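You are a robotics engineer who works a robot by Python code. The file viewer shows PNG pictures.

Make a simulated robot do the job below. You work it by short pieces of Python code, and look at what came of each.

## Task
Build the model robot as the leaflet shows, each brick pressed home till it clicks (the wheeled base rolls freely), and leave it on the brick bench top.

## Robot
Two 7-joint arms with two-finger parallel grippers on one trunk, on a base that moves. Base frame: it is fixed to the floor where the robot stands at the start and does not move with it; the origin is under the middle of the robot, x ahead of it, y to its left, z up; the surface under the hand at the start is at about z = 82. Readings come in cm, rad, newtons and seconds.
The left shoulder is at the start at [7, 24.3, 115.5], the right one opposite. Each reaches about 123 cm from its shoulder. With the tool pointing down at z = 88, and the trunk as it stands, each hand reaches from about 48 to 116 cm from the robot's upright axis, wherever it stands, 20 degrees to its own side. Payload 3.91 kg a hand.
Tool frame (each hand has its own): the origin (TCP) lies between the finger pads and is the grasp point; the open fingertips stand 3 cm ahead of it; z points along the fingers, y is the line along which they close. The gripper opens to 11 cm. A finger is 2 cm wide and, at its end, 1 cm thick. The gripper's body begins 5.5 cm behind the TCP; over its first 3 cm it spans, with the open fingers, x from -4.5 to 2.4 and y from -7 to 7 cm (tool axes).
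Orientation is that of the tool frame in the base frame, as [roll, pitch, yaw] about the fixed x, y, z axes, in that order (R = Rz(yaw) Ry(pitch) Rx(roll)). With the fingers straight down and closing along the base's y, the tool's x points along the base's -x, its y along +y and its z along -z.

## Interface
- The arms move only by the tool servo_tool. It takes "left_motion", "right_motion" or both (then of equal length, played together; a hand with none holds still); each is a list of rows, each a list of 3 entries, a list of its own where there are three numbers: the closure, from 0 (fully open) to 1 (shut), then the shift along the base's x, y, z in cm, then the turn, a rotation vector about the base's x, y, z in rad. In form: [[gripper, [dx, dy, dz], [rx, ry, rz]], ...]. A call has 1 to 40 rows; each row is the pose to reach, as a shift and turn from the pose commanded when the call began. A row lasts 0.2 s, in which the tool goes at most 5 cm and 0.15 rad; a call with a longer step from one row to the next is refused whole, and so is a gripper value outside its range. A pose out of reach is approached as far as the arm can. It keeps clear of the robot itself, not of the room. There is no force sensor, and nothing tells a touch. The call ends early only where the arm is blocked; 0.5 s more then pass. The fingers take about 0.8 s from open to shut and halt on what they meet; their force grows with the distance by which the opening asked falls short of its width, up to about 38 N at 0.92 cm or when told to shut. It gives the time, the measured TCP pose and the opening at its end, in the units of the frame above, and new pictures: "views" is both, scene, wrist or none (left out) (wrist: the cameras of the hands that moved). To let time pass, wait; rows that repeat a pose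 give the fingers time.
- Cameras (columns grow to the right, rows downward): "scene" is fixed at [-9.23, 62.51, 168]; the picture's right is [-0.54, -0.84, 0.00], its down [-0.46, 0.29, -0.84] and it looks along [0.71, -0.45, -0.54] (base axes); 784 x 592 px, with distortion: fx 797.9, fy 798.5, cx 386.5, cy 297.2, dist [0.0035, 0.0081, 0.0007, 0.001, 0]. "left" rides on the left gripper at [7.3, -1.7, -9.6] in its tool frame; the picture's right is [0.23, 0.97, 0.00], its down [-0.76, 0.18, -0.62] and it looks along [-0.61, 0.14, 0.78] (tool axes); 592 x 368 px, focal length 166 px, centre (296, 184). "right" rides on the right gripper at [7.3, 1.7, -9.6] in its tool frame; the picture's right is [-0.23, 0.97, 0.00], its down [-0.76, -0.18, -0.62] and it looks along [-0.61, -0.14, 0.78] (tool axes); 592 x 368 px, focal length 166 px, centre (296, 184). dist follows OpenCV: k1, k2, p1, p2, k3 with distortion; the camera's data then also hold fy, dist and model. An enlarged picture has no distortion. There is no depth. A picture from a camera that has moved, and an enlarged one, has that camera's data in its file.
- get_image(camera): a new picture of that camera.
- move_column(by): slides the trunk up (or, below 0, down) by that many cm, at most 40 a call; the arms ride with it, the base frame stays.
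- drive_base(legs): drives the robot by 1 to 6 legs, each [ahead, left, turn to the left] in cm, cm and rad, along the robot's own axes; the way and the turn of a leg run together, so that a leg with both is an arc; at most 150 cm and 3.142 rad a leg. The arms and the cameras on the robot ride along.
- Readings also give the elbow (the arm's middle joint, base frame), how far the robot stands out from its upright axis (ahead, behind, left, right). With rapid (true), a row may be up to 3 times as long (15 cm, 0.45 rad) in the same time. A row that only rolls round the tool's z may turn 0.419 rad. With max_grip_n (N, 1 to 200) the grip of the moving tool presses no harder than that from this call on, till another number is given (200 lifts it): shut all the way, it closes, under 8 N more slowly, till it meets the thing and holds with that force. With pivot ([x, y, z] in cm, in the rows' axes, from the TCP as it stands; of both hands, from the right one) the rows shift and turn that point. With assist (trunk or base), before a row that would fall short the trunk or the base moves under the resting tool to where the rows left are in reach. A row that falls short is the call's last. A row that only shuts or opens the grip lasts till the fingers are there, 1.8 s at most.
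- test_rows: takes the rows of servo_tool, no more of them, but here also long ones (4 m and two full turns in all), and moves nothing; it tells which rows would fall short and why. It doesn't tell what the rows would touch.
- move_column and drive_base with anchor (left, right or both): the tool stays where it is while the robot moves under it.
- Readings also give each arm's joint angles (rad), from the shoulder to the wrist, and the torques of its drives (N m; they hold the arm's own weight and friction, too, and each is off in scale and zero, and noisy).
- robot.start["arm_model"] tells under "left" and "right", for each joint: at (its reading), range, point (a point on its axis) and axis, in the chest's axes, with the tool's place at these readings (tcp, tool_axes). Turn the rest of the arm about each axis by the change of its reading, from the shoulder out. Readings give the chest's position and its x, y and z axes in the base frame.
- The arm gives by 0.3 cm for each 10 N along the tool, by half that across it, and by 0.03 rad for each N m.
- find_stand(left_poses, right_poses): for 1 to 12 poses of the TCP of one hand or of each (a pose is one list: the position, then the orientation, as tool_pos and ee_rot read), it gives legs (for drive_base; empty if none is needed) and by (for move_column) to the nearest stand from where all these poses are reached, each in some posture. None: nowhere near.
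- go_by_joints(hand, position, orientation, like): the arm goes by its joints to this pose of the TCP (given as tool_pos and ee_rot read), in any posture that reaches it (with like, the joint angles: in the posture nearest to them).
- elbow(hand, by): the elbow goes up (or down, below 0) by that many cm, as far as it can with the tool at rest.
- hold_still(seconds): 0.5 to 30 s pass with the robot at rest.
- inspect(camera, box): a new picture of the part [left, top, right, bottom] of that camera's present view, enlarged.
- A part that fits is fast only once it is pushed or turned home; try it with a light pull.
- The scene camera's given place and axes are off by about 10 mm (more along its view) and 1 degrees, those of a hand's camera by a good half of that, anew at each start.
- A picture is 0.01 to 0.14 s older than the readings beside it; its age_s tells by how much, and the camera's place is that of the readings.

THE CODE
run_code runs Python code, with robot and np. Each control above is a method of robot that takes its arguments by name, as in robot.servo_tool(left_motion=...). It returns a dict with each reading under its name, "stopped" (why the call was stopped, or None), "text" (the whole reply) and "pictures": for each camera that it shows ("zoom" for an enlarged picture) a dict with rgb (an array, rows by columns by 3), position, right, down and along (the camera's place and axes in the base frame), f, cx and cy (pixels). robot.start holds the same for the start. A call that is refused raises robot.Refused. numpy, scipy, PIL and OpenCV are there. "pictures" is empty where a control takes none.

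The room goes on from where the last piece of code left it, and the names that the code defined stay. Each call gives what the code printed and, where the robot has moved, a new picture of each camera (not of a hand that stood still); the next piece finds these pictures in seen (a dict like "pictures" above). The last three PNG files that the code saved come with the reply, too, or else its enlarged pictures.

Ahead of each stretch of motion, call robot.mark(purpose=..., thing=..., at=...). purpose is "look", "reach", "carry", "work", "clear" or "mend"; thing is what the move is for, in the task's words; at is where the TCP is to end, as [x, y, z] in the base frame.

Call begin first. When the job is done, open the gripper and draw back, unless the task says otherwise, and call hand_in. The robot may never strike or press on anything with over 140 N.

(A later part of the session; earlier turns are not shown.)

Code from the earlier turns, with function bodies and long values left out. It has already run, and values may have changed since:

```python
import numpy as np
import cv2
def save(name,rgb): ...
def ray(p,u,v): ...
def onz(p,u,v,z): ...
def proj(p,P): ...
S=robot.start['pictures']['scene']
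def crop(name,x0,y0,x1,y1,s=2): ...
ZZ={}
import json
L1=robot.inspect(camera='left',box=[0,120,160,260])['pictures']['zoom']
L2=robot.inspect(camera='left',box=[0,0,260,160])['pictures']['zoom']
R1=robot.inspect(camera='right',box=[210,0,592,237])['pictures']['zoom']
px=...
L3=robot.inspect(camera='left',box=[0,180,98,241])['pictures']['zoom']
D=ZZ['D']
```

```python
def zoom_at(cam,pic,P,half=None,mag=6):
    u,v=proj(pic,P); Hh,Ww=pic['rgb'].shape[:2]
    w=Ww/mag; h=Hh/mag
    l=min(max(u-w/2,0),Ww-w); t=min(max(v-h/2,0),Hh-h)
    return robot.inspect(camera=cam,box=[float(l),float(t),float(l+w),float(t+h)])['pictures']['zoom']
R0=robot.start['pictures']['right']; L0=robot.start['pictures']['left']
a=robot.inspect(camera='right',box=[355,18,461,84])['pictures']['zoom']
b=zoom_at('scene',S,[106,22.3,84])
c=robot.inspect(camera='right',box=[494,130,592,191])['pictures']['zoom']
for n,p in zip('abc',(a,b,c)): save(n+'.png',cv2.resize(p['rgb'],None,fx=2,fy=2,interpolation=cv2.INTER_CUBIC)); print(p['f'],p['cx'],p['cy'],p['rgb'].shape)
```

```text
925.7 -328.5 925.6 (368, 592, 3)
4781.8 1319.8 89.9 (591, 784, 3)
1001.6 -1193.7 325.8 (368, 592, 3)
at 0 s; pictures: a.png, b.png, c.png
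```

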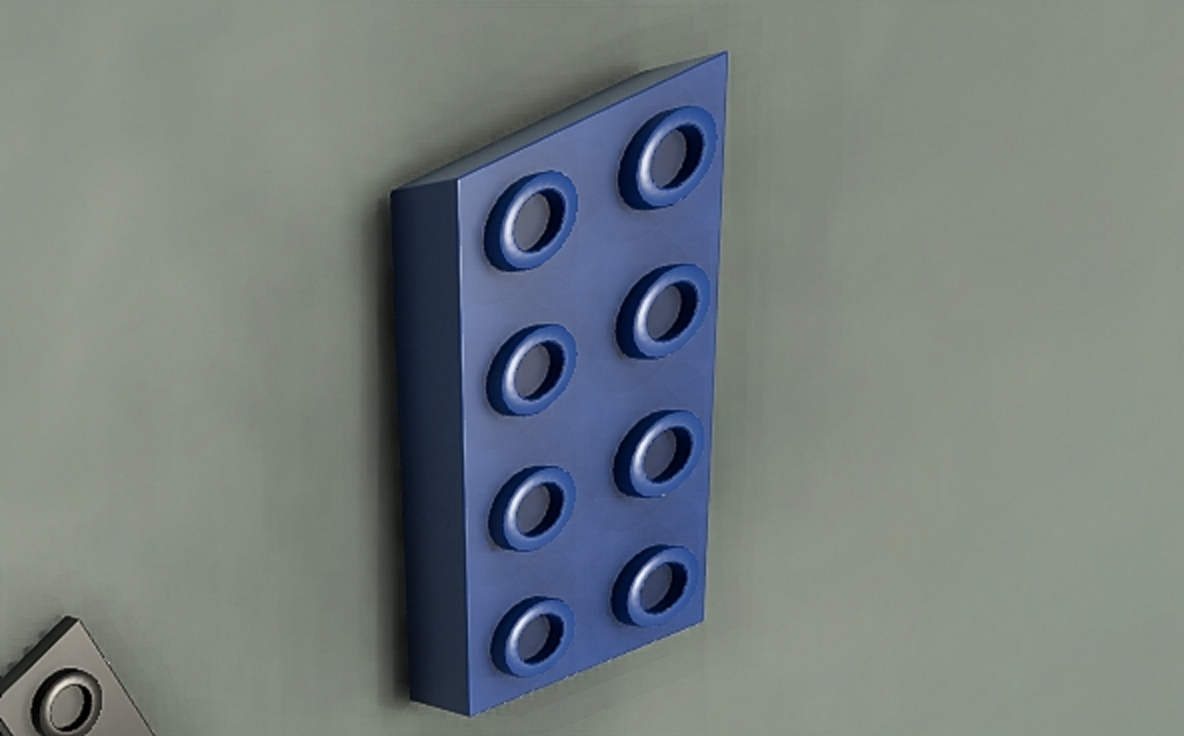

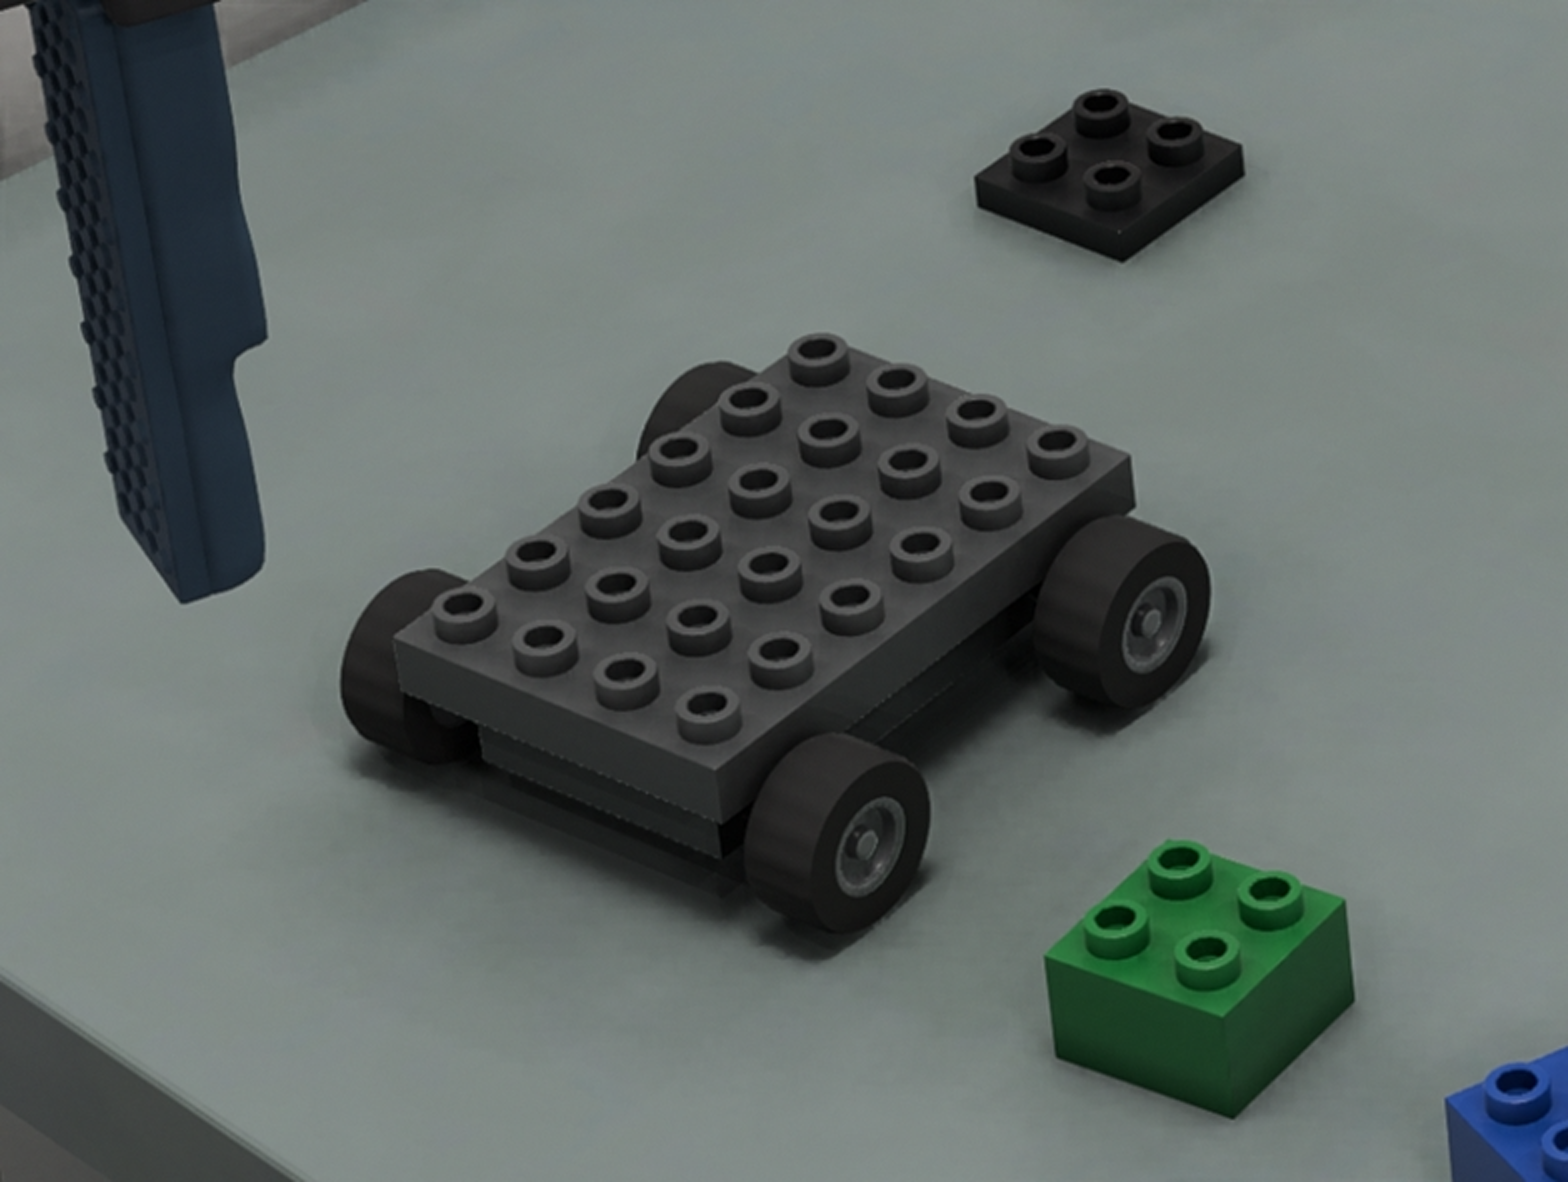

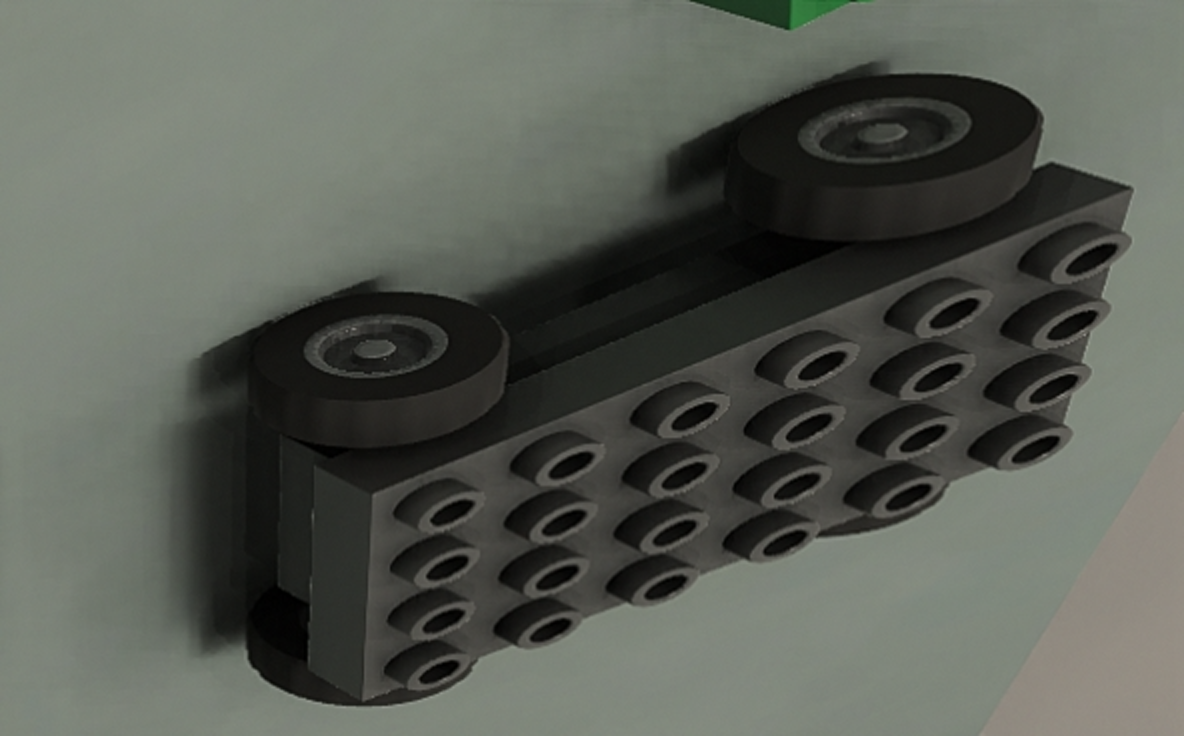

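```python
lib = r'''
import numpy as np, cv2
from scipy.spatial.transform import Rotation as Rot
from scipy.optimize import least_squares
from scipy.ndimage import map_coordinates
G=dict(p=1.6,hb=1.92,hp=0.64,ro=0.47,ri=0.29,hs=0.45,gap=0.01,hbase=3.2,rr=0.78)
def Rz(a): c,s=np.cos(a),np.sin(a); return np.array([[c,-s,0],[s,c,0],[0,0,1.]])
def TT(R=np.eye(3),t=(0,0,0)):
    M=np.eye(4); M[:3,:3]=R; M[:3,3]=t; return M
def Txyz(x,y,z,a=0): return TT(Rz(a),(x,y,z))
def dT(v): return TT(Rot.from_rotvec(v[3:6]).as_matrix(),v[:3])
def ap(M,P): return P@M[:3,:3].T+M[:3,3]
inv=np.linalg.inv
def yaw_of(M): return np.arctan2(M[1,0],M[0,0])
# kinds: (nx,ny,type) local x = long side, origin bottom centre
KIND=dict(b24=(4,2,'b'),b22=(2,2,'b'),slope=(4,2,'s'),p14=(4,1,'p'),p36=(6,3,'p'),p23=(3,2,'p'),p22=(2,2,'p'),rnd=(1,1,'r'),base=(6,4,'w'))
def dims(kind,G=G):
    nx,ny,t=KIND[kind]
    h={'b':G['hb'],'s':G['hb'],'r':G['hb'],'p':G['hp'],'w':G['hbase']}[t]
    return nx*G['p']/2-G['gap'],ny*G['p']/2-G['gap'],h
def studs(kind,G=G):
    nx,ny,t=KIND[kind]; p=G['p']
    return np.array([[(i-(nx-1)/2)*p,(j-(ny-1)/2)*p] for i in range(nx) for j in range(ny) if not(t=='s' and j==0)])
def edges(kind,G=G):
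    nx,ny,t=KIND[kind]; a,b,h=dims(kind,G); P=[];T=[];K=[]
    def seg(p,q,n,k):
        p=np.array(p,float);q=np.array(q,float); s=(np.arange(n)+0.75)/(n+0.5)
        P.append(p+s[:,None]*(q-p)); T.append(np.tile((q-p)/np.linalg.norm(q-p),(n,1))); K.extend([k]*n)
    def circ(c,r,n,k):
        th=(np.arange(n)+.5)*2*np.pi/n
        P.append(np.array(c)+r*np.c_[np.cos(th),np.sin(th),0*th]); T.append(np.c_[-np.sin(th),np.cos(th),0*th]); K.extend([k]*n)
    if t=='r':
        circ((0,0,h),G['rr'],40,0); circ((0,0,0),G['rr'],40,2)
    else:
        y0=-b if t!='s' else 0.0
        C=[(-a,y0),(a,y0),(a,b),(-a,b)]; Cb=[(-a,-b),(a,-b),(a,b),(-a,b)]
        zb=0 if t!='w' else h-0.96
        for i in range(4):
            n=8*(nx if i%2==0 else ny)
            if not(t=='s' and i==0): seg((*C[i],h),(*C[(i+1)%4],h),n,0)
            if t!='w': seg((*Cb[i],zb),(*Cb[(i+1)%4],zb),n,2)
            if t=='s' and i<2: continue
            seg((*C[i],zb),(*C[i],h),8 if t in 'bs' else 3,1)
    for s in studs(kind,G):
        n=16 if t!='r' else 32
        circ((*s,h+G['hs']),G['ro'],n,3); circ((*s,h+G['hs']),G['ri'],n,4); circ((*s,h),G['ro'],n,5)
    return np.vstack(P),np.vstack(T),np.array(K)
def prims(kind):
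    nx,ny,t=KIND[kind]; a,b,h=dims(kind); B=[];C=[]
    if t=='r': C.append((0,0,0,h,G['rr']))
    elif t=='w':
        B.append(((-a,-b,0.6),(a,b,h)))
        for sx in(-1,1):
            for sy in(-1,1): B.append(((sx*3.2-1.3,sy*4.05-.65,0),(sx*3.2+1.3,sy*4.05+.65,2.8)))
    else: B.append(((-a,-b,0),(a,b,h)))
    for s in studs(kind): C.append((s[0],s[1],h,h+G['hs'],G['ro']))
    return B,C
def blocked(o,P,B,C,eps=0.025):
    d=P-o; L=np.linalg.norm(d,axis=1); d=d/L[:,None]; d=np.where(np.abs(d)<1e-9,1e-9,d); hit=np.zeros(len(P),bool)
    for lo,hi in B:
        t1=(np.array(lo)+eps-o)/d; t2=(np.array(hi)-eps-o)/d
        tn=np.minimum(t1,t2).max(1); tf=np.maximum(t1,t2).min(1)
        hit|=(tn<tf)&(tn<L)&(tf>0)
    for x,y,z0,z1,r in C:
        ox,oy=o[0]-x,o[1]-y; A=d[:,0]**2+d[:,1]**2; Bq=ox*d[:,0]+oy*d[:,1]; Cq=ox*ox+oy*oy-(r-eps)**2
        D=Bq*Bq-A*Cq; ok=D>0; s=np.sqrt(np.maximum(D,0))
        ta=(z0+eps*0.2-o[2])/d[:,2]; tb=(z1-eps-o[2])/d[:,2]
        tn=np.maximum((-Bq-s)/A,np.minimum(ta,tb)); tf=np.minimum((-Bq+s)/A,np.maximum(ta,tb))
        hit|=ok&(tn<tf)&(tn<L)&(tf>0)
    return hit
def camT(p):
    R=np.c_[p['right'],p['down'],p['along']]; U,_,V=np.linalg.svd(R); return TT(U@V,p['position'])
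def pj(p,Q):
    return np.c_[p['cx']+p['f']*Q[:,0]/Q[:,2],p['cy']+p.get('fy',p['f'])*Q[:,1]/Q[:,2]]
def grads(p,sig):
    key=('g',sig)
    if key not in p:
        im=np.log(p['rgb'].astype(np.float32)+14); im=cv2.GaussianBlur(im,(0,0),sig)
        p[key]=(cv2.Sobel(im,cv2.CV_32F,1,0,ksize=1)/2*sig,cv2.Sobel(im,cv2.CV_32F,0,1,ksize=1)/2*sig)
    return p[key]
def gsample(p,sig,uv,n):
    gx,gy=grads(p,sig); sh=uv.shape[:-1]
    m=uv.reshape(-1,2).astype(np.float32); N=len(m); pad=(-N)%512
    m=np.vstack([m,np.zeros((pad,2),np.float32)]).reshape(-1,512,2)
    a=cv2.remap(gx,m,None,cv2.INTER_LINEAR).reshape(-1,3)[:N]; b=cv2.remap(gy,m,None,cv2.INTER_LINEAR).reshape(-1,3)[:N]
    n=np.broadcast_to(n,uv.shape).reshape(-1,2)
    return np.linalg.norm(a*n[:,:1]+b*n[:,1:],axis=1).reshape(sh)
def visible(p,C,kind,M,occ=()):
    P,T,K=edges(kind); o=C[:3,3]
    vis=~blocked(ap(inv(M),o[None])[0],P,*prims(kind))
    W=ap(M,P)
    for k2,M2 in occ:
        Mi=inv(M2); pr=prims(k2) if isinstance(k2,str) else k2
        vis&=~blocked(ap(Mi,o[None])[0],ap(Mi,W),*pr,eps=0.012)
    Q=ap(inv(C),W); uv=pj(p,Q); H,Wd=p['rgb'].shape[:2]
    vis&=(Q[:,2]>1)&(uv[:,0]>5)&(uv[:,0]<Wd-6)&(uv[:,1]>5)&(uv[:,1]<H-6)
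    idx=np.where(vis)[0]
    t=pj(p,ap(inv(C)@M,P[idx]+0.01*T[idx]))-uv[idx]; t/=np.linalg.norm(t,axis=1)[:,None]+1e-12
    return idx,uv[idx],np.c_[-t[:,1],t[:,0]],K[idx]
def shift_search(p,uv,n,rad,sig=1.5,step=1.5):
    s=np.arange(-rad,rad+.01,step); D=np.stack(np.meshgrid(s,s),-1).reshape(-1,2)
    k=max(1,len(uv)//250); uv=uv[::k]; n=n[::k]
    sc=np.concatenate([np.sqrt(gsample(p,sig,uv[None]+D[i:i+2000,None],n[None])).mean(1) for i in range(0,len(D),2000)])
    return D[sc.argmax()],sc.max()
def match(p,uv,n,w,sig=1.0,thr=0.02):
    s=np.arange(-w,w+.01,0.5); t=np.c_[n[:,1],-n[:,0]]
    g=sum(gsample(p,sig,uv[:,None]+s[None,:,None]*n[:,None]+k*t[:,None],n[:,None]) for k in(-1,0,1))/3
    pk=np.zeros_like(g,bool); pk[:,1:-1]=(g[:,1:-1]>=g[:,:-2])&(g[:,1:-1]>g[:,2:])
    sc=np.where(pk,g*np.exp(-.5*(s/(0.7*w))**2),0); j=np.clip(sc.argmax(1),1,len(s)-2); i=np.arange(len(g))
    a,b,c=g[i,j-1],g[i,j],g[i,j+1]; off=s[j]+0.5*np.clip(0.5*(a-c)/np.minimum(a-2*b+c,-1e-9),-1,1)
    ok=(sc.max(1)>0)&(b>thr)
    return ok,uv+off[:,None]*n,b
def overlay(p,C,items,occ=(),scale=2,gam=0.7):
    im=(255*(p['rgb']/255.)**gam).astype(np.uint8); im=cv2.resize(im,None,fx=scale,fy=scale,interpolation=cv2.INTER_CUBIC)
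    for i,(kind,M) in enumerate(items):
        idx,uv,n,K=visible(p,C,kind,M,[x for j,x in enumerate(items) if j!=i]+list(occ))
        for q in uv: cv2.circle(im,(int(((q[0]+.5)*scale-.5)*16),int(((q[1]+.5)*scale-.5)*16)),18,(255,0,255),-1,cv2.LINE_AA,4)
    return im
'''
open('vis.py','w').write(lib); exec(lib)
# table frame
O_T=np.array([58.2,21.2,0]); eu=np.array([0.96,0.278,0]); eu/=np.linalg.norm(eu); ev=np.array([-eu[1],eu[0],0])
def uv_(P): P=np.array(P,float); return np.array([(P-O_T)@eu,(P-O_T)@ev]).round(1)
kinds=dict(base='base',g1='b22',b1='b24',red='b24',yp='p22',c1='rnd',b2='b24',slope='slope',b3='b24',k14='p14',c2='rnd',w1='p23',gp='p36',g2='b22',y1='b24',kp='p22',y2='b24',red22='b22',y3='b24',w2='p23',k22='b22')
SZ={}
for k in kinds:
    if k in px and k!='y3':
        SZ[k]=zoom_at('scene',S,onz(S,*px[k]))
# base: quick size check from hand-picked corners
q=[onz(b,(u+.5)/2-.5,(v+.5)/2-.5,85.2) for u,v in [(395,637),(719,766),(1130,456)]]
print(np.linalg.norm(q[0]-q[1]),np.linalg.norm(q[2]-q[1]))
q1=onz(b,1236/2,1116/2,82); 
for hh in (1.8,1.92,2.0): print(hh,proj(b,q1+[0,0,hh])*2)
q1=onz(b,1123/2,261/2,82); 
for hh in (.6,.64,.96): print(hh,proj(b,q1+[0,0,hh])*2)
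```

```text
6.264635066722181 9.391115063246906
1.8 [1225.82630724 1016.91857756]
1.92 [1225.15389073 1010.26254265]
2.0 [1224.70525759 1005.82166745]
0.6 [1119.62643568  230.22416075]
0.64 [1119.415601    228.17387071]
0.96 [1117.72681555  211.75105119]
at 0 s; pictures: 042_zoom.png, 043_zoom.png, 044_zoom.png
```

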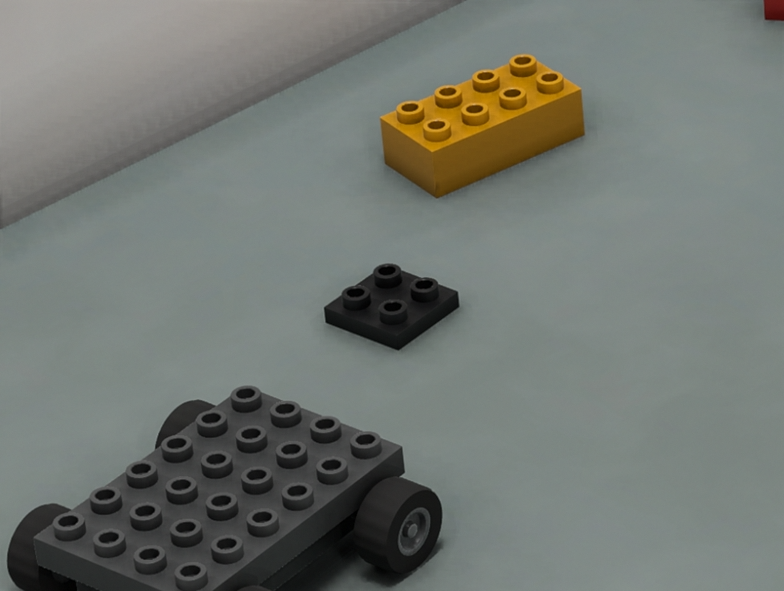

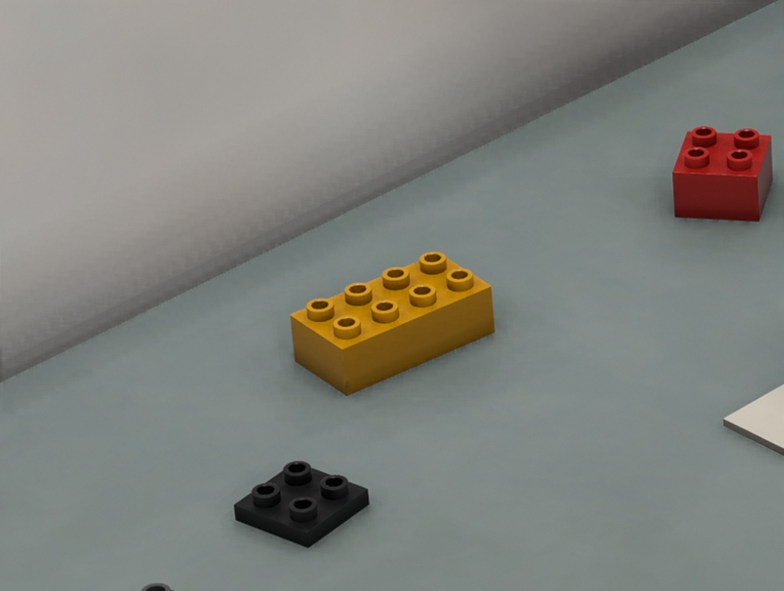

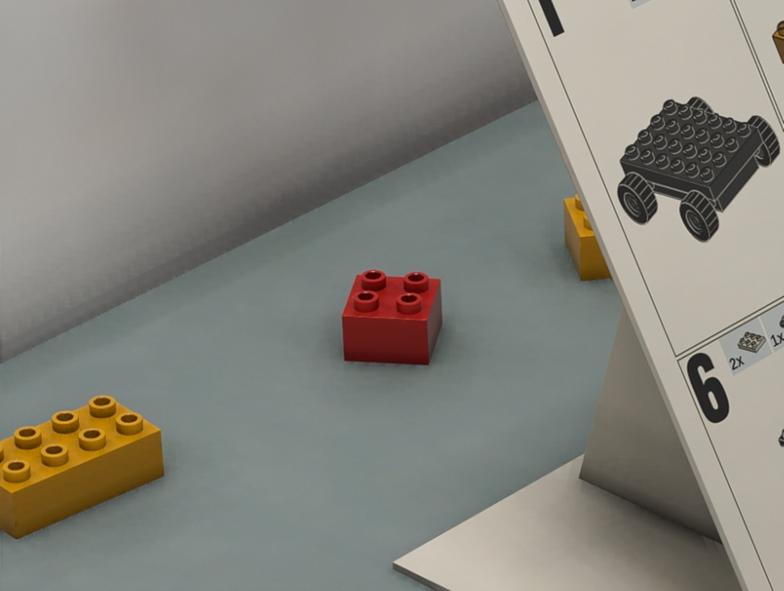

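```python
lib2=r'''
def refine(p,C,kind,M,dof=(0,1,5),ws=(5,3,2,1.5),occ=(),prior=None,use=None):
    dof=list(dof); P,T,K=edges(kind); Ci=inv(C); M0=M.copy()
    for w in ws:
        idx,uv,n,k=visible(p,C,kind,M,occ)
        ok,q,g=match(p,uv,n,w,sig=max(0.9,w/3))
        if use is not None: ok&=np.isin(k,use)
        idx,n,q=idx[ok],n[ok],q[ok]
        def mk(x):
            v=np.zeros(6); v[dof]=x; return M@dT(v)
        def f(x): return ((pj(p,ap(Ci@mk(x),P[idx]))-q)*n).sum(1)
        if len(idx)<8: return M,None
        s=least_squares(f,np.zeros(len(dof)),loss='cauchy',f_scale=max(0.5,w/3),x_scale=[0.1 if d<3 else 0.03 for d in dof]); M=mk(s.x)
    r=f(np.zeros(len(dof))) if False else s.fun
    return M,dict(idx=idx,n=n,q=q,inl=float((np.abs(r)<1).sum()/len(uv)),med=float(np.median(np.abs(r))),N=len(uv))
def plane_shift(p,C,M,h,d):
    c=ap(M,np.array([[0,0,h]]))[0]; u=pj(p,ap(inv(C),c[None]))[0]+d
    r=C[:3,:3]@np.array([(u[0]-p['cx'])/p['f'],(u[1]-p['cy'])/p.get('fy',p['f']),1]); nz=M[:3,2]
    c2=C[:3,3]+r*((c-C[:3,3])@nz)/(r@nz); M=M.copy(); M[:3,3]+=c2-c; return M
def locate(p,C,kind,M,yaws=(0,),rad=20,occ=(),step=1.5,sig=1.5):
    best=None
    for a in yaws:
        M2=M@Txyz(0,0,0,a); idx,uv,n,k=visible(p,C,kind,M2,occ)
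        if len(idx)<15: continue
        d,sc=shift_search(p,uv,n,rad,sig=sig,step=step)
        if best is None or sc>best[0]: best=(sc,plane_shift(p,C,M2,dims(kind)[2],d))
    return None if best is None else best[1]
'''
open('vis2.py','w').write(lib2); exec(lib2)
import time
ZT=81.0
W0={}
t0=time.time()
for k,p in SZ.items():
    kd=kinds[k]; C=camT(p); h=dims(kd)[2]
    c=onz(S,px[k][0],px[k][1],ZT+h+0.2)
    span={'b22':np.pi/2,'p22':np.pi/2,'rnd':0.01,'slope':2*np.pi}.get(kd,np.pi)
    M=locate(p,C,kd,Txyz(c[0],c[1],ZT),np.arange(0,span,0.08),rad=21,step=3,sig=2)
    M,info=refine(p,C,kd,M,dof=(0,1,5) if kd!='rnd' else (0,1))
    W0[k]=M; print(k,M[:3,3].round(2),round(np.degrees(yaw_of(M)),1),round(info['inl'],2),round(info['med'],2),info['N'])
print(time.time()-t0)
def sheet(ims,cols,name):
    h=max(i.shape[0] for i in ims); w=max(i.shape[1] for i in ims); rows=(len(ims)+cols-1)//cols
    out=np.zeros((rows*h,cols*w,3),np.uint8)
    for j,i in enumerate(ims): out[j//cols*h:j//cols*h+i.shape[0],j%cols*w:j%cols*w+i.shape[1]]=i
    save(name,out)
sheet([overlay(SZ[k],camT(SZ[k]),[(kinds[k],W0[k])],scale=1)[170:450,237:547] for k in SZ],5,'a.png')
```

```text
base [107.    22.14  81.  ] 115.7 0.78 0.46 1145
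g1 [96.33 20.14 81.  ] 30.2 0.81 0.48 278
b1 [89.37 15.6  81.  ] 93.1 0.84 0.42 490
red [83.86 23.59 81.  ] 21.6 0.83 0.4 495
yp [93.87  6.77 81.  ] 0.2 0.79 0.42 266
c1 [87.09  3.4  81.  ] 0.0 0.76 0.43 139
b2 [77.43  6.99 81.  ] 19.6 0.82 0.42 489
slope [67.59 12.81 81.  ] -0.9 0.71 0.45 287
b3 [ 78.67 -11.71  81.  ] 8.4 0.84 0.42 489
k14 [ 82.8  -17.01  81.  ] 32.2 0.83 0.4 281
c2 [ 78.07 -23.61  81.  ] 0.0 0.76 0.39 140
w1 [ 93.79 -24.96  81.  ] 34.3 0.89 0.34 366
gp [ 91.11 -38.96  81.  ] 161.6 0.82 0.46 967
g2 [ 80.58 -39.09  81.  ] 25.3 0.84 0.39 280
y1 [100.92 -53.63  81.  ] 39.6 0.81 0.38 480
kp [117.9   11.62  81.  ] 24.8 0.79 0.39 260
y2 [126.02   4.27  81.  ] 99.7 0.83 0.4 476
red22 [129.19 -10.78  81.  ] 51.4 0.85 0.38 272
13.903216123580933
at 0 s; pictures: a.png
```

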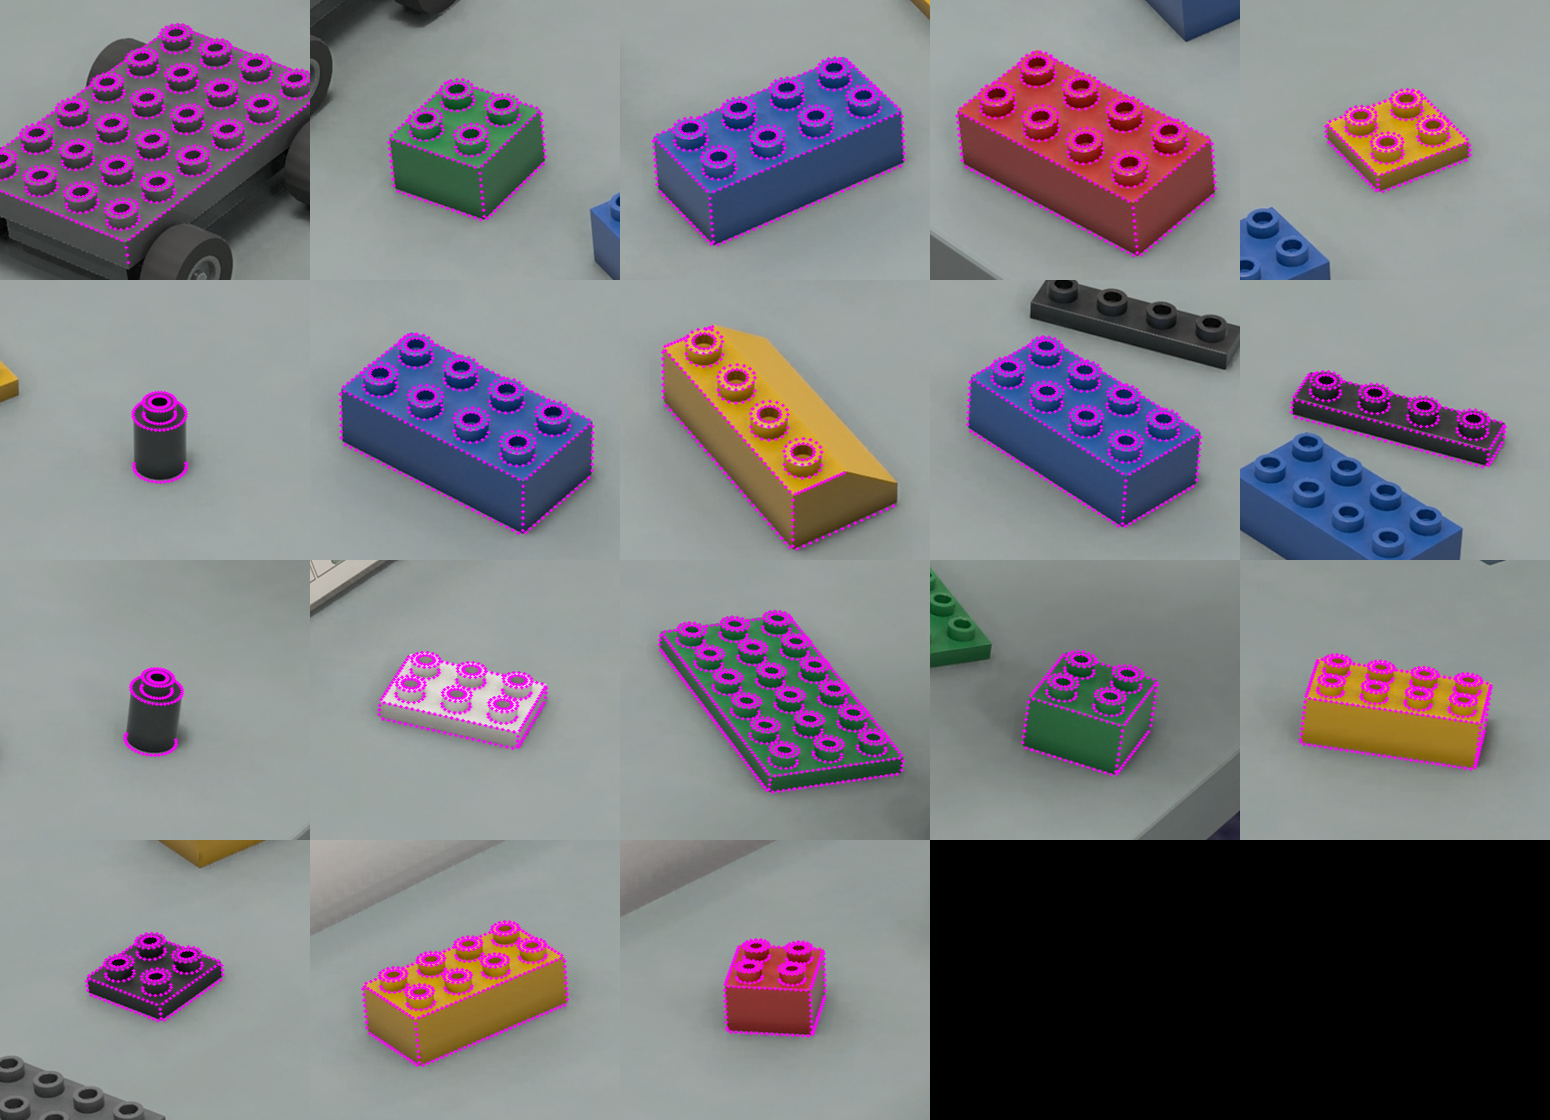

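```python
def fixpic(p):
    if not p.get('fixed'): p['cx']-=0.5; p['cy']-=0.5; p['fixed']=True
    return p
for p in SZ.values(): fixpic(p)
HZ={}
for cam,pic,names in (('right',R0,['b3','k14','c2','w1','gp','g2','c1','yp','base','g1','b1','kp']),('left',L0,['b2','c1','yp','b1','red'])):
    for k in names:
        M=W0[k].copy(); M[2,3]=81.7
        p=fixpic(zoom_at(cam,pic,M[:3,3]+[0,0,1],mag=5.5)); C=camT(p)
        M=locate(p,C,kinds[k],M,rad=72,step=3,sig=2)
        M,info=refine(p,C,kinds[k],M,dof=(0,1,2,5) if kinds[k]!='rnd' else (0,1,2),ws=(6,5,4,3,2,1.5))
        HZ[cam,k]=(p,M); print(cam,k,M[:3,3].round(2),round(np.degrees(yaw_of(M)),1),round(info['inl'],2),round(info['med'],2),info['N'])
sheet([overlay(p,camT(p),[(kinds[k[1]],M)],scale=1)[:,96:496] for k,(p,M) in HZ.items()],5,'a.png')
```

```text
right b3 [ 79.45 -10.87  81.24] 8.8 0.54 0.34 488
right k14 [ 85.04 -16.08  81.46] 32.2 0.6 0.47 298
right c2 [ 80.04 -22.37  80.95] 0.0 0.29 0.53 146
right w1 [ 96.09 -23.71  81.43] 34.6 0.87 0.23 380
right gp [ 93.35 -37.55  81.69] 162.0 0.92 0.33 970
right g2 [ 82.98 -37.88  81.35] 25.4 0.97 0.36 270
right c1 [89.39  4.63 81.19] 0.0 0.38 0.55 140
right yp [96.47  8.38 80.73] 0.8 0.9 0.37 264
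right base [109.33  23.42  81.1 ] 116.3 0.82 0.42 1119
right g1 [98.88 21.8  80.76] 30.3 0.93 0.34 271
right b1 [91.81 17.05 80.85] 93.6 0.91 0.34 432
right kp [120.36  13.11  81.09] 25.4 0.89 0.34 262
left b2 [78.5   8.1  81.71] 19.9 0.79 0.39 490
left c1 [88.76  3.36 80.51] 0.0 0.88 0.33 139
left yp [95.32  7.52 81.16] 0.6 0.86 0.5 264
left b1 [90.52 16.69 81.61] 93.4 0.9 0.37 494
left red [84.88 24.78 81.87] 21.9 0.81 0.38 499
at 0 s; pictures: a.png
```

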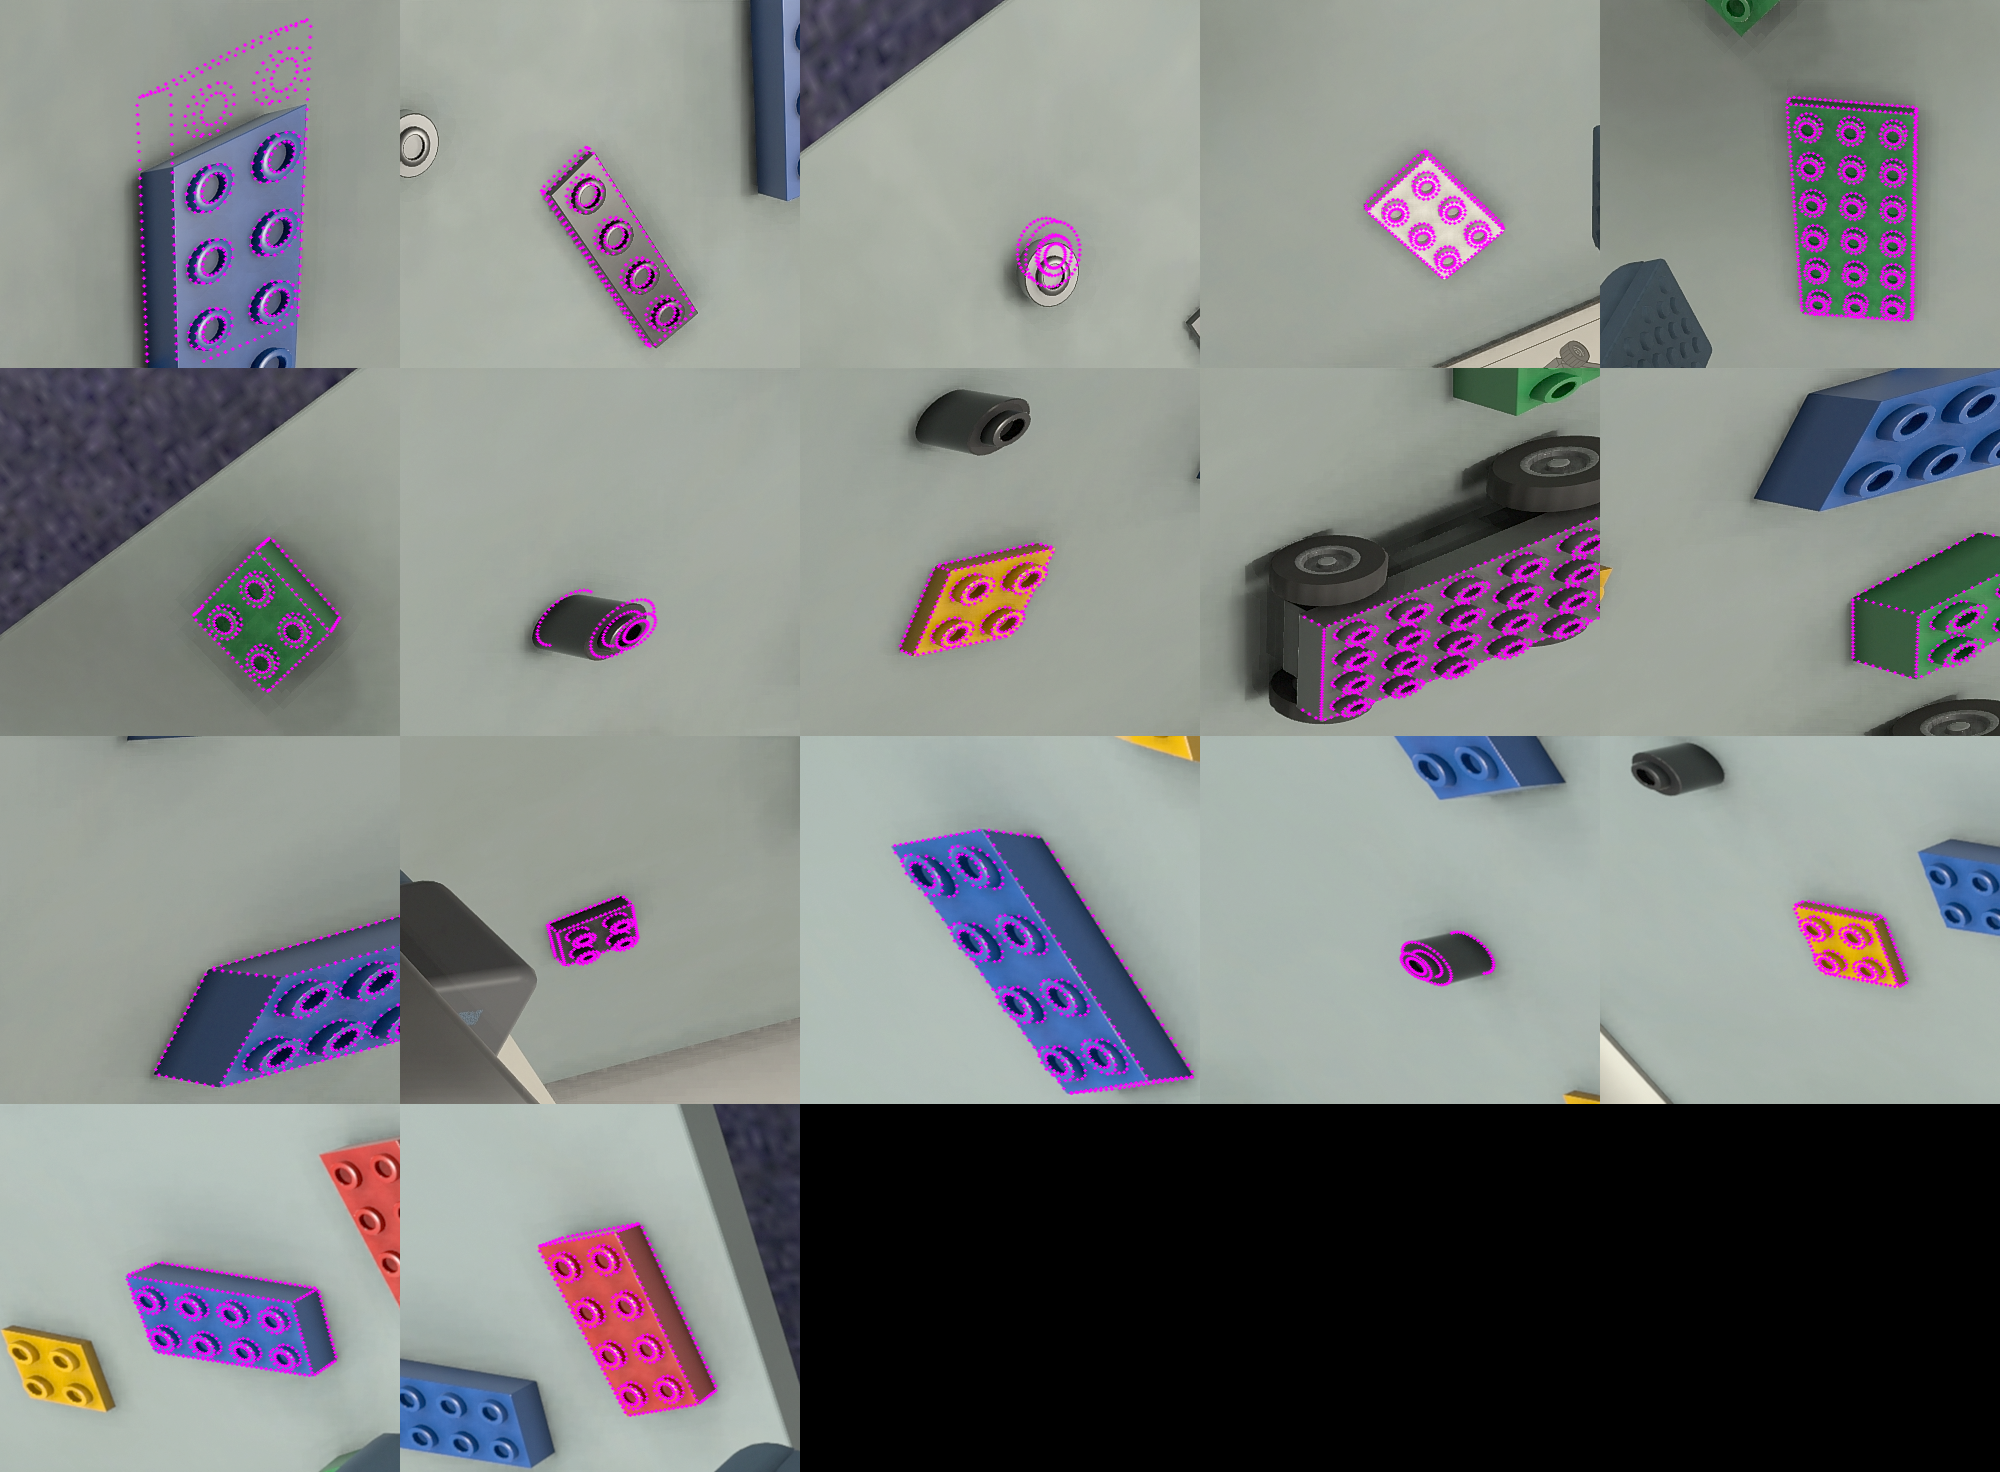

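```python
lib3=r'''
X={}; PR={}; OBS=[]
def addp(name,val,sig,mean=None):
    X[name]=np.array(val,float); PR[name]=(np.array(val if mean is None else mean,float),np.broadcast_to(np.array(sig,float),X[name].shape).copy())
GK=['hb','hp','ro','ri','hs','gap','hbase','rr']
def Gof(X): g=dict(G); g.update(zip(GK,X['G'])); return g
def toolT(r,h): return TT(Rot.from_euler('xyz',r[h+'_ee_rot']).as_matrix(),r[h+'_tool_pos'])
def pose_of(name,X=X):
    v=X[name]; return Txyz(v[0],v[1],X['zt'][0],v[2])
def cam_of(o,X=X):
    C=o['C']
    if o.get('shot'):
        Tt=o['Tt']; C=Tt@dT(X[o['shot']])@inv(Tt)@C
    return C@dT(X[o['cam']])
_ec={}
def edgesX(kind,X):
    key=(kind,X['G'].tobytes())
    if key not in _ec:
        if len(_ec)>3000: _ec.clear()
        _ec[key]=edges(kind,Gof(X))[0]
    return _ec[key]
def o_res(o,X):
    if 'fun' in o: return o['fun'](X)
    M=pose_of(o['inst'],X)
    if 'rel' in o: M=M@o['rel']
    Q=ap(inv(cam_of(o,X))@M,edgesX(o['kind'],X)[o['idx']])
    return ((pj(o['K'],Q)-o['q'])*o['n']).sum(1)
def o_names(o): return o['names'] if 'fun' in o else [o['cam'],o['inst'],'zt','G']+([o['shot']] if o.get('shot') else [])
def solve(fixed=(),iters=5,verbose=False):
    names=[n for n in X if n not in fixed]; off={}; k=0
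    for n in names: off[n]=k; k+=len(X[n])
    for it in range(iters):
        H=np.zeros((k,k)); g=np.zeros(k)
        for n in names:
            i=np.arange(off[n],off[n]+len(X[n])); m,s=PR[n]; H[i,i]+=1/s**2; g[i]+=(X[n]-m)/s**2
        for o in OBS:
            if o.get('off'): continue
            r=o_res(o,X); J=[]; I=[]
            for n in o_names(o):
                if n not in off: continue
                for j in range(len(X[n])):
                    old=X[n][j]; X[n][j]=old+1e-5; J.append((o_res(o,X)-r)/1e-5); X[n][j]=old; I.append(off[n]+j)
            if not I: continue
            J=np.array(J).T
            if 'fun' in o: w=np.ones(len(r))
            else:
                md=np.median(np.abs(r)); c=max(0.7,1.5*md); w=1/(1+(r/c)**2)*min(1,40/len(r))/0.5**2; o['med']=md
            H[np.ix_(I,I)]+=J.T@(J*w[:,None]); g[I]+=J.T@(r*w)
        d=-np.linalg.solve(H,g)
        for n in names: X[n]+=d[off[n]:off[n]+len(X[n])]
        if verbose: print(it,np.abs(d).max())
        if np.abs(d).max()<3e-4: break
    sd=np.sqrt(np.diag(inv(H))); G.update(zip(GK,X['G']))
    return {n:sd[off[n]:off[n]+len(X[n])] for n in names}
def mkobs(cam,p,inst,kind,info,shot=None,Tt=None,rel=None):
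    o=dict(cam=cam,C=camT(p),K={a:p[a] for a in('f','cx','cy')},inst=inst,kind=kind,idx=info['idx'],n=info['n'],q=info['q'],shot=shot,Tt=Tt)
    if rel is not None: o['rel']=rel
    return o
'''
open('vis3.py','w').write(lib3); exec(lib3)
addp('G',[G[k] for k in GK],[.1,.1,.1,.1,.1,.05,.5,.1]); addp('zt',[81.5],2)
addp('scene',np.zeros(6),[.8,.8,1.2,.015,.015,.015])
for h in('left','right'): addp(h,np.zeros(6),[.4,.4,.6,.008,.008,.008])
for k,M in W0.items(): addp(k,[M[0,3]+1,M[1,3]+1,yaw_of(M)],[30,30,1 if kinds[k]!='rnd' else 1e-3])
def build_start(first=False):
    OBS.clear()
    for k,p in SZ.items():
        C=camT(p) if first else camT(p)@dT(X['scene'])
        M,info=refine(p,C,kinds[k],W0[k] if first else pose_of(k),dof=(0,1,2,5) if kinds[k]!='rnd' else (0,1),ws=(3,2,1.5))
        OBS.append(mkobs('scene',p,k,kinds[k],info))
    for (cam,k),(p,M) in HZ.items():
        if first and cam=='right' and k in('b3','k14','c2','c1'): continue
        C=camT(p) if first else camT(p)@dT(X[cam])
        M,info=refine(p,C,kinds[k],M if first else pose_of(k),dof=(0,1,2,5) if kinds[k]!='rnd' else (0,1),ws=(3,2,1.5))
        OBS.append(mkobs(cam,p,k,kinds[k],info))
build_start(True); sd=solve(iters=25)
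for i in range(2): build_start(); sd=solve(iters=12)
for n in('G','zt','scene','left','right','base'): print(n,X[n].round(4),sd[n].round(4))
print([(o['cam'][0],o['inst'],round(o['med'],2)) for o in OBS])
FZ={}
for cam,pic in(('left',L0),('right',R0)):
    Tt=toolT(robot.start,cam)
    for s in(-1,1): FZ[cam,s]=fixpic(zoom_at(cam,pic,ap(Tt,np.array([[0,s*5.6,1.8]]))[0],mag=5.5))
sheet([(255*(p['rgb']/255.)**.6).astype(np.uint8) for p in FZ.values()],2,'a.png')
```

```text
G [1.8713 0.5905 0.4568 0.2816 0.4244 0.0292 3.1577 0.7612] [0.0031 0.0036 0.0009 0.0011 0.0017 0.0014 0.0052 0.0022]
zt [81.7903] [0.3419]
scene [-0.2841 -1.5083  0.7891 -0.0051 -0.0114 -0.0041] [4.494e-01 2.844e-01 3.678e-01 3.000e-04 3.400e-03 2.200e-03]
left [-0.0494  0.0049  0.6427  0.0059 -0.0032 -0.0062] [0.279  0.2806 0.3863 0.0007 0.0026 0.0032]
right [-0.0128 -0.406  -0.5539  0.0053  0.008  -0.001 ] [0.2828 0.2927 0.3992 0.0004 0.0025 0.0032]
base [108.0305  23.5617   2.0291] [0.3228 0.3187 0.0042]
[('s', 'base', np.float64(0.22)), ('s', 'g1', np.float64(0.18)), ('s', 'b1', np.float64(0.21)), ('s', 'red', np.float64(0.19)), ('s', 'yp', np.float64(0.23)), ('s', 'c1', np.float64(0.29)), ('s', 'b2', np.float64(0.18)), ('s', 'slope', np.float64(0.16)), ('s', 'b3', np.float64(0.19)), ('s', 'k14', np.float64(0.29)), ('s', 'c2', np.float64(0.26)), ('s', 'w1', np.float64(0.27)), ('s', 'gp', np.float64(0.21)), ('s', 'g2', np.float64(0.24)), ('s', 'y1', np.float64(0.27)), ('s', 'kp', np.float64(0.24)), ('s', 'y2', np.float64(0.21)), ('s', 'red22', np.float64(0.26)), ('r', 'b3', np.float64(0.38)), ('r', 'k14', np.float64(0.27)), ('r', 'c2', np.float64(0.44)), ('r', 'w1', np.float64(0.22)), ('r', 'gp', np.float64(0.23)), ('r', 'g2', np.float64(0.28)), ('r', 'c1', np.float64(0.25)), ('r', 'yp', np.float64(0.24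)), ('r', 'base', np.float64(0.25)), ('r', 'g1', np.float64(0.19)), ('r', 'b1', np.float64(0.22)), ('r', 'kp', np.float64(0.32)), ('l', 'b2', np.float64(0.25)), ('l', 'c1', np.float64(0.43)), ('l', 'yp', np.float64(0.34)), ('l', 'b1', np.float64(0.27)), ('l', 'red', np.float64(0.28))]
at 0 s; pictures: a.png
```

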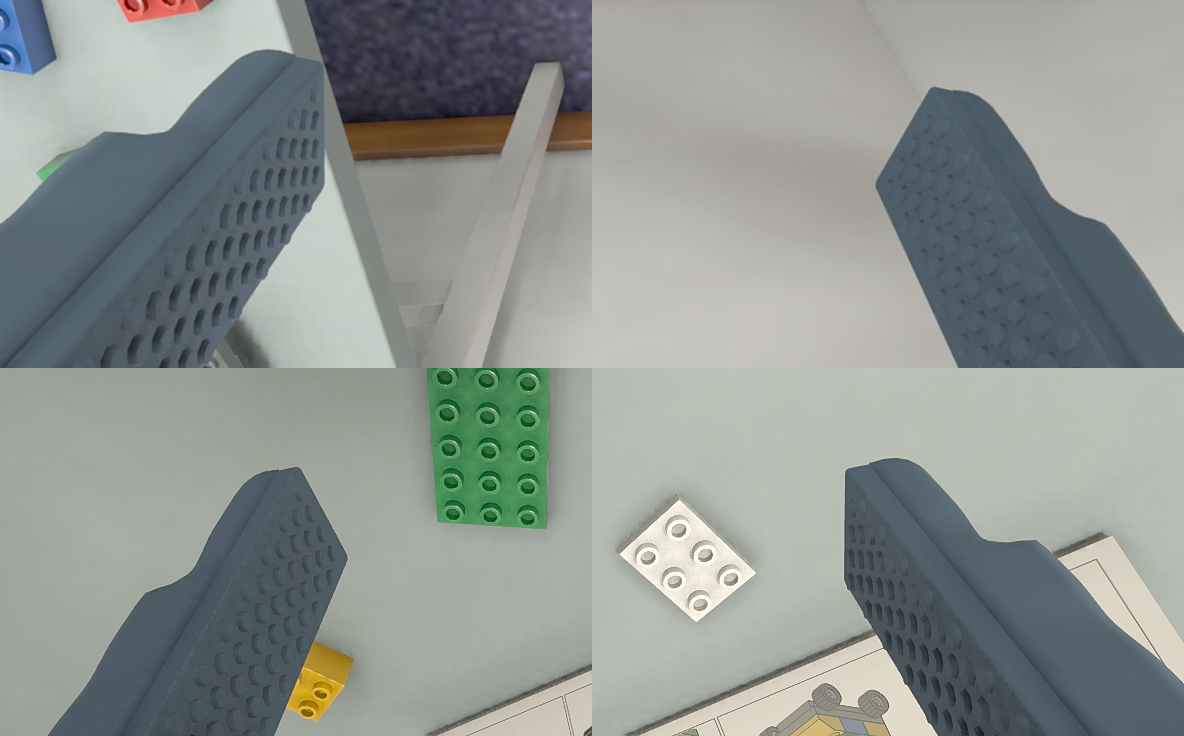

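```python
addp('tip',[1.0,0.0,3.0],[.15,.08,.02])
FO=[]
def add_tip(cam,p,Tt,width,s,sx,uv,sig=1.5):
    Ct=inv(Tt)@camT(p); K={a:p[a] for a in('f','cx','cy')}
    def fun(X):
        P=np.array([[sx*X['tip'][0],s*(width/2+X['tip'][1]),X['tip'][2]]])
        return (pj(K,ap(inv(Ct@dT(X[cam])),P))[0]-uv)/sig
    o=dict(fun=fun,names=[cam,'tip']); FO.append(o); OBS.append(o)
for cam,s,sx,uv in [('left',-1,1,(323,61)),('left',-1,-1,(324,188)),('left',1,1,(341,86)),('left',1,-1,(283,185)),('right',-1,1,(299,99)),('right',-1,-1,(348,191)),('right',1,1,(254,101)),('right',1,-1,(253,217))]:
    add_tip(cam,FZ[cam,s],toolT(robot.start,cam),11.0,s,sx,np.array(uv,float))
sd=solve(iters=15)
np.set_printoptions(suppress=True,linewidth=170)
for n in('G','zt','scene','left','right','base','tip'): print(n,X[n].round(4),sd[n].round(4))
print([o['fun'](X).round(1) for o in FO])
for h in('left','right'):
    print(h,(inv(toolT(robot.start,h))@camT(robot.start['pictures'][h])).round(4))
# hidden pieces from the left camera
Lh=fixpic(L3); C=camT(Lh)@dT(X['left'])
def onz2(p,C,u,v,z):
    r=C[:3,:3]@np.array([(u-p['cx'])/p['f'],(v-p['cy'])/p['f'],1]); return C[:3,3]+r*(z-C[2,3])/r[2]
zt=X['zt'][0]; Wh={}
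for k,(u,v) in dict(y3=(880/2,410/2),w2=(520/2,372/2),k22=(225/2,425/2)).items():
    kd=kinds[k]; c=onz2(Lh,C,u,v,zt+dims(kd)[2])
    M=locate(Lh,C,kd,Txyz(c[0],c[1],zt),np.arange(0,np.pi,0.06),rad=16,step=2,sig=1.5)
    M,info=refine(Lh,C,kd,M,ws=(3,2,1.5)); Wh[k]=M; print(k,M[:3,3].round(2),np.degrees(yaw_of(M)).round(1),info['inl'])
save('a.png',overlay(Lh,C,[(kinds[k],M) for k,M in Wh.items()]))
for k in W0: print(k,X[k][:2].round(1),np.degrees(X[k][2]).round(0),uv_([*X[k][:2],0]))
```

```text
G [1.8707 0.5912 0.4569 0.2817 0.4245 0.0288 3.156  0.7619] [0.0031 0.0036 0.0009 0.0011 0.0017 0.0013 0.0052 0.0022]
zt [81.7492] [0.1187]
scene [-0.1858 -1.6545  1.1048 -0.0049 -0.0126 -0.0054] [0.0811 0.075  0.0747 0.0002 0.0005 0.0003]
left [-0.2235  0.1079  0.9186  0.0063 -0.004  -0.0089] [0.0137 0.0266 0.1211 0.0007 0.0005 0.0003]
right [-0.1012 -0.0579 -0.2616  0.0056  0.0092 -0.003 ] [0.0127 0.0246 0.1239 0.0003 0.0004 0.0003]
base [108.3347  23.4541   2.0311] [0.0718 0.0184 0.0012]
tip [0.9763 0.027  3.0002] [0.0123 0.0472 0.02  ]
[array([0.6, 0.3]), array([ 0.6, -0.2]), array([-0.5, -0.8]), array([-0.6,  0.1]), array([-1.2,  0.3]), array([-0.2,  1. ]), array([0.6, 0.4]), array([ 0.4, -0.8])]
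left [[ 0.2276 -0.7619 -0.6064  7.2506]
 [ 0.9738  0.179   0.1406 -1.64  ]
 [ 0.0014 -0.6225  0.7826 -9.6537]
 [ 0.      0.      0.      1.    ]]
right [[-0.228  -0.76   -0.6086  7.1498]
 [ 0.9737 -0.1794 -0.1406  1.7114]
 [-0.0023 -0.6247  0.7809 -9.5748]
 [ 0.      0.      0.      1.    ]]
y3 [131.38 -20.65  81.75] 71.1 0.8914405010438413
w2 [133.56 -32.35  81.75] 160.6 0.6404494382022472
k22 [137.31 -40.74  81.75] 128.8 0.23722627737226276
base [108.3  23.5] 116.0 [ 48.8 -11.8]
g1 [97.8 21.3] 31.0 [ 38.  -10.9]
b1 [90.9 16.7] 94.0 [ 30.2 -13.4]
red [85.4 24.6] 22.0 [27.  -4.3]
yp [95.4  8. ] 1.0 [ 32.1 -23. ]
c1 [88.8  4.6] -0.0 [ 24.7 -24.5]
b2 [79.1  8. ] 20.0 [ 16.4 -18.5]
slope [69.3 13.6] -0.0 [  8.6 -10.4]
b3 [ 80.5 -10.5] 9.0 [ 12.6 -36.7]
k14 [ 84.7 -15.7] 33.0 [ 15.2 -42.8]
c2 [ 80.  -22.3] -0.0 [  8.9 -47.9]
w1 [ 95.6 -23.4] 35.0 [ 23.5 -53.3]
gp [ 93.1 -37.3] 162.0 [ 17.2 -65.9]
g2 [ 82.6 -37.6] 26.0 [  7.1 -63.3]
y1 [102.9 -51.6] 40.0 [ 22.7 -82.3]
kp [119.2  13.2] 26.0 [ 56.4 -24.7]
y2 [127.3   6. ] 100.0 [ 62.1 -33.8]
red22 [130.5  -8.8] 52.0 [ 61.1 -48.9]
at 0 s; pictures: a.png
```

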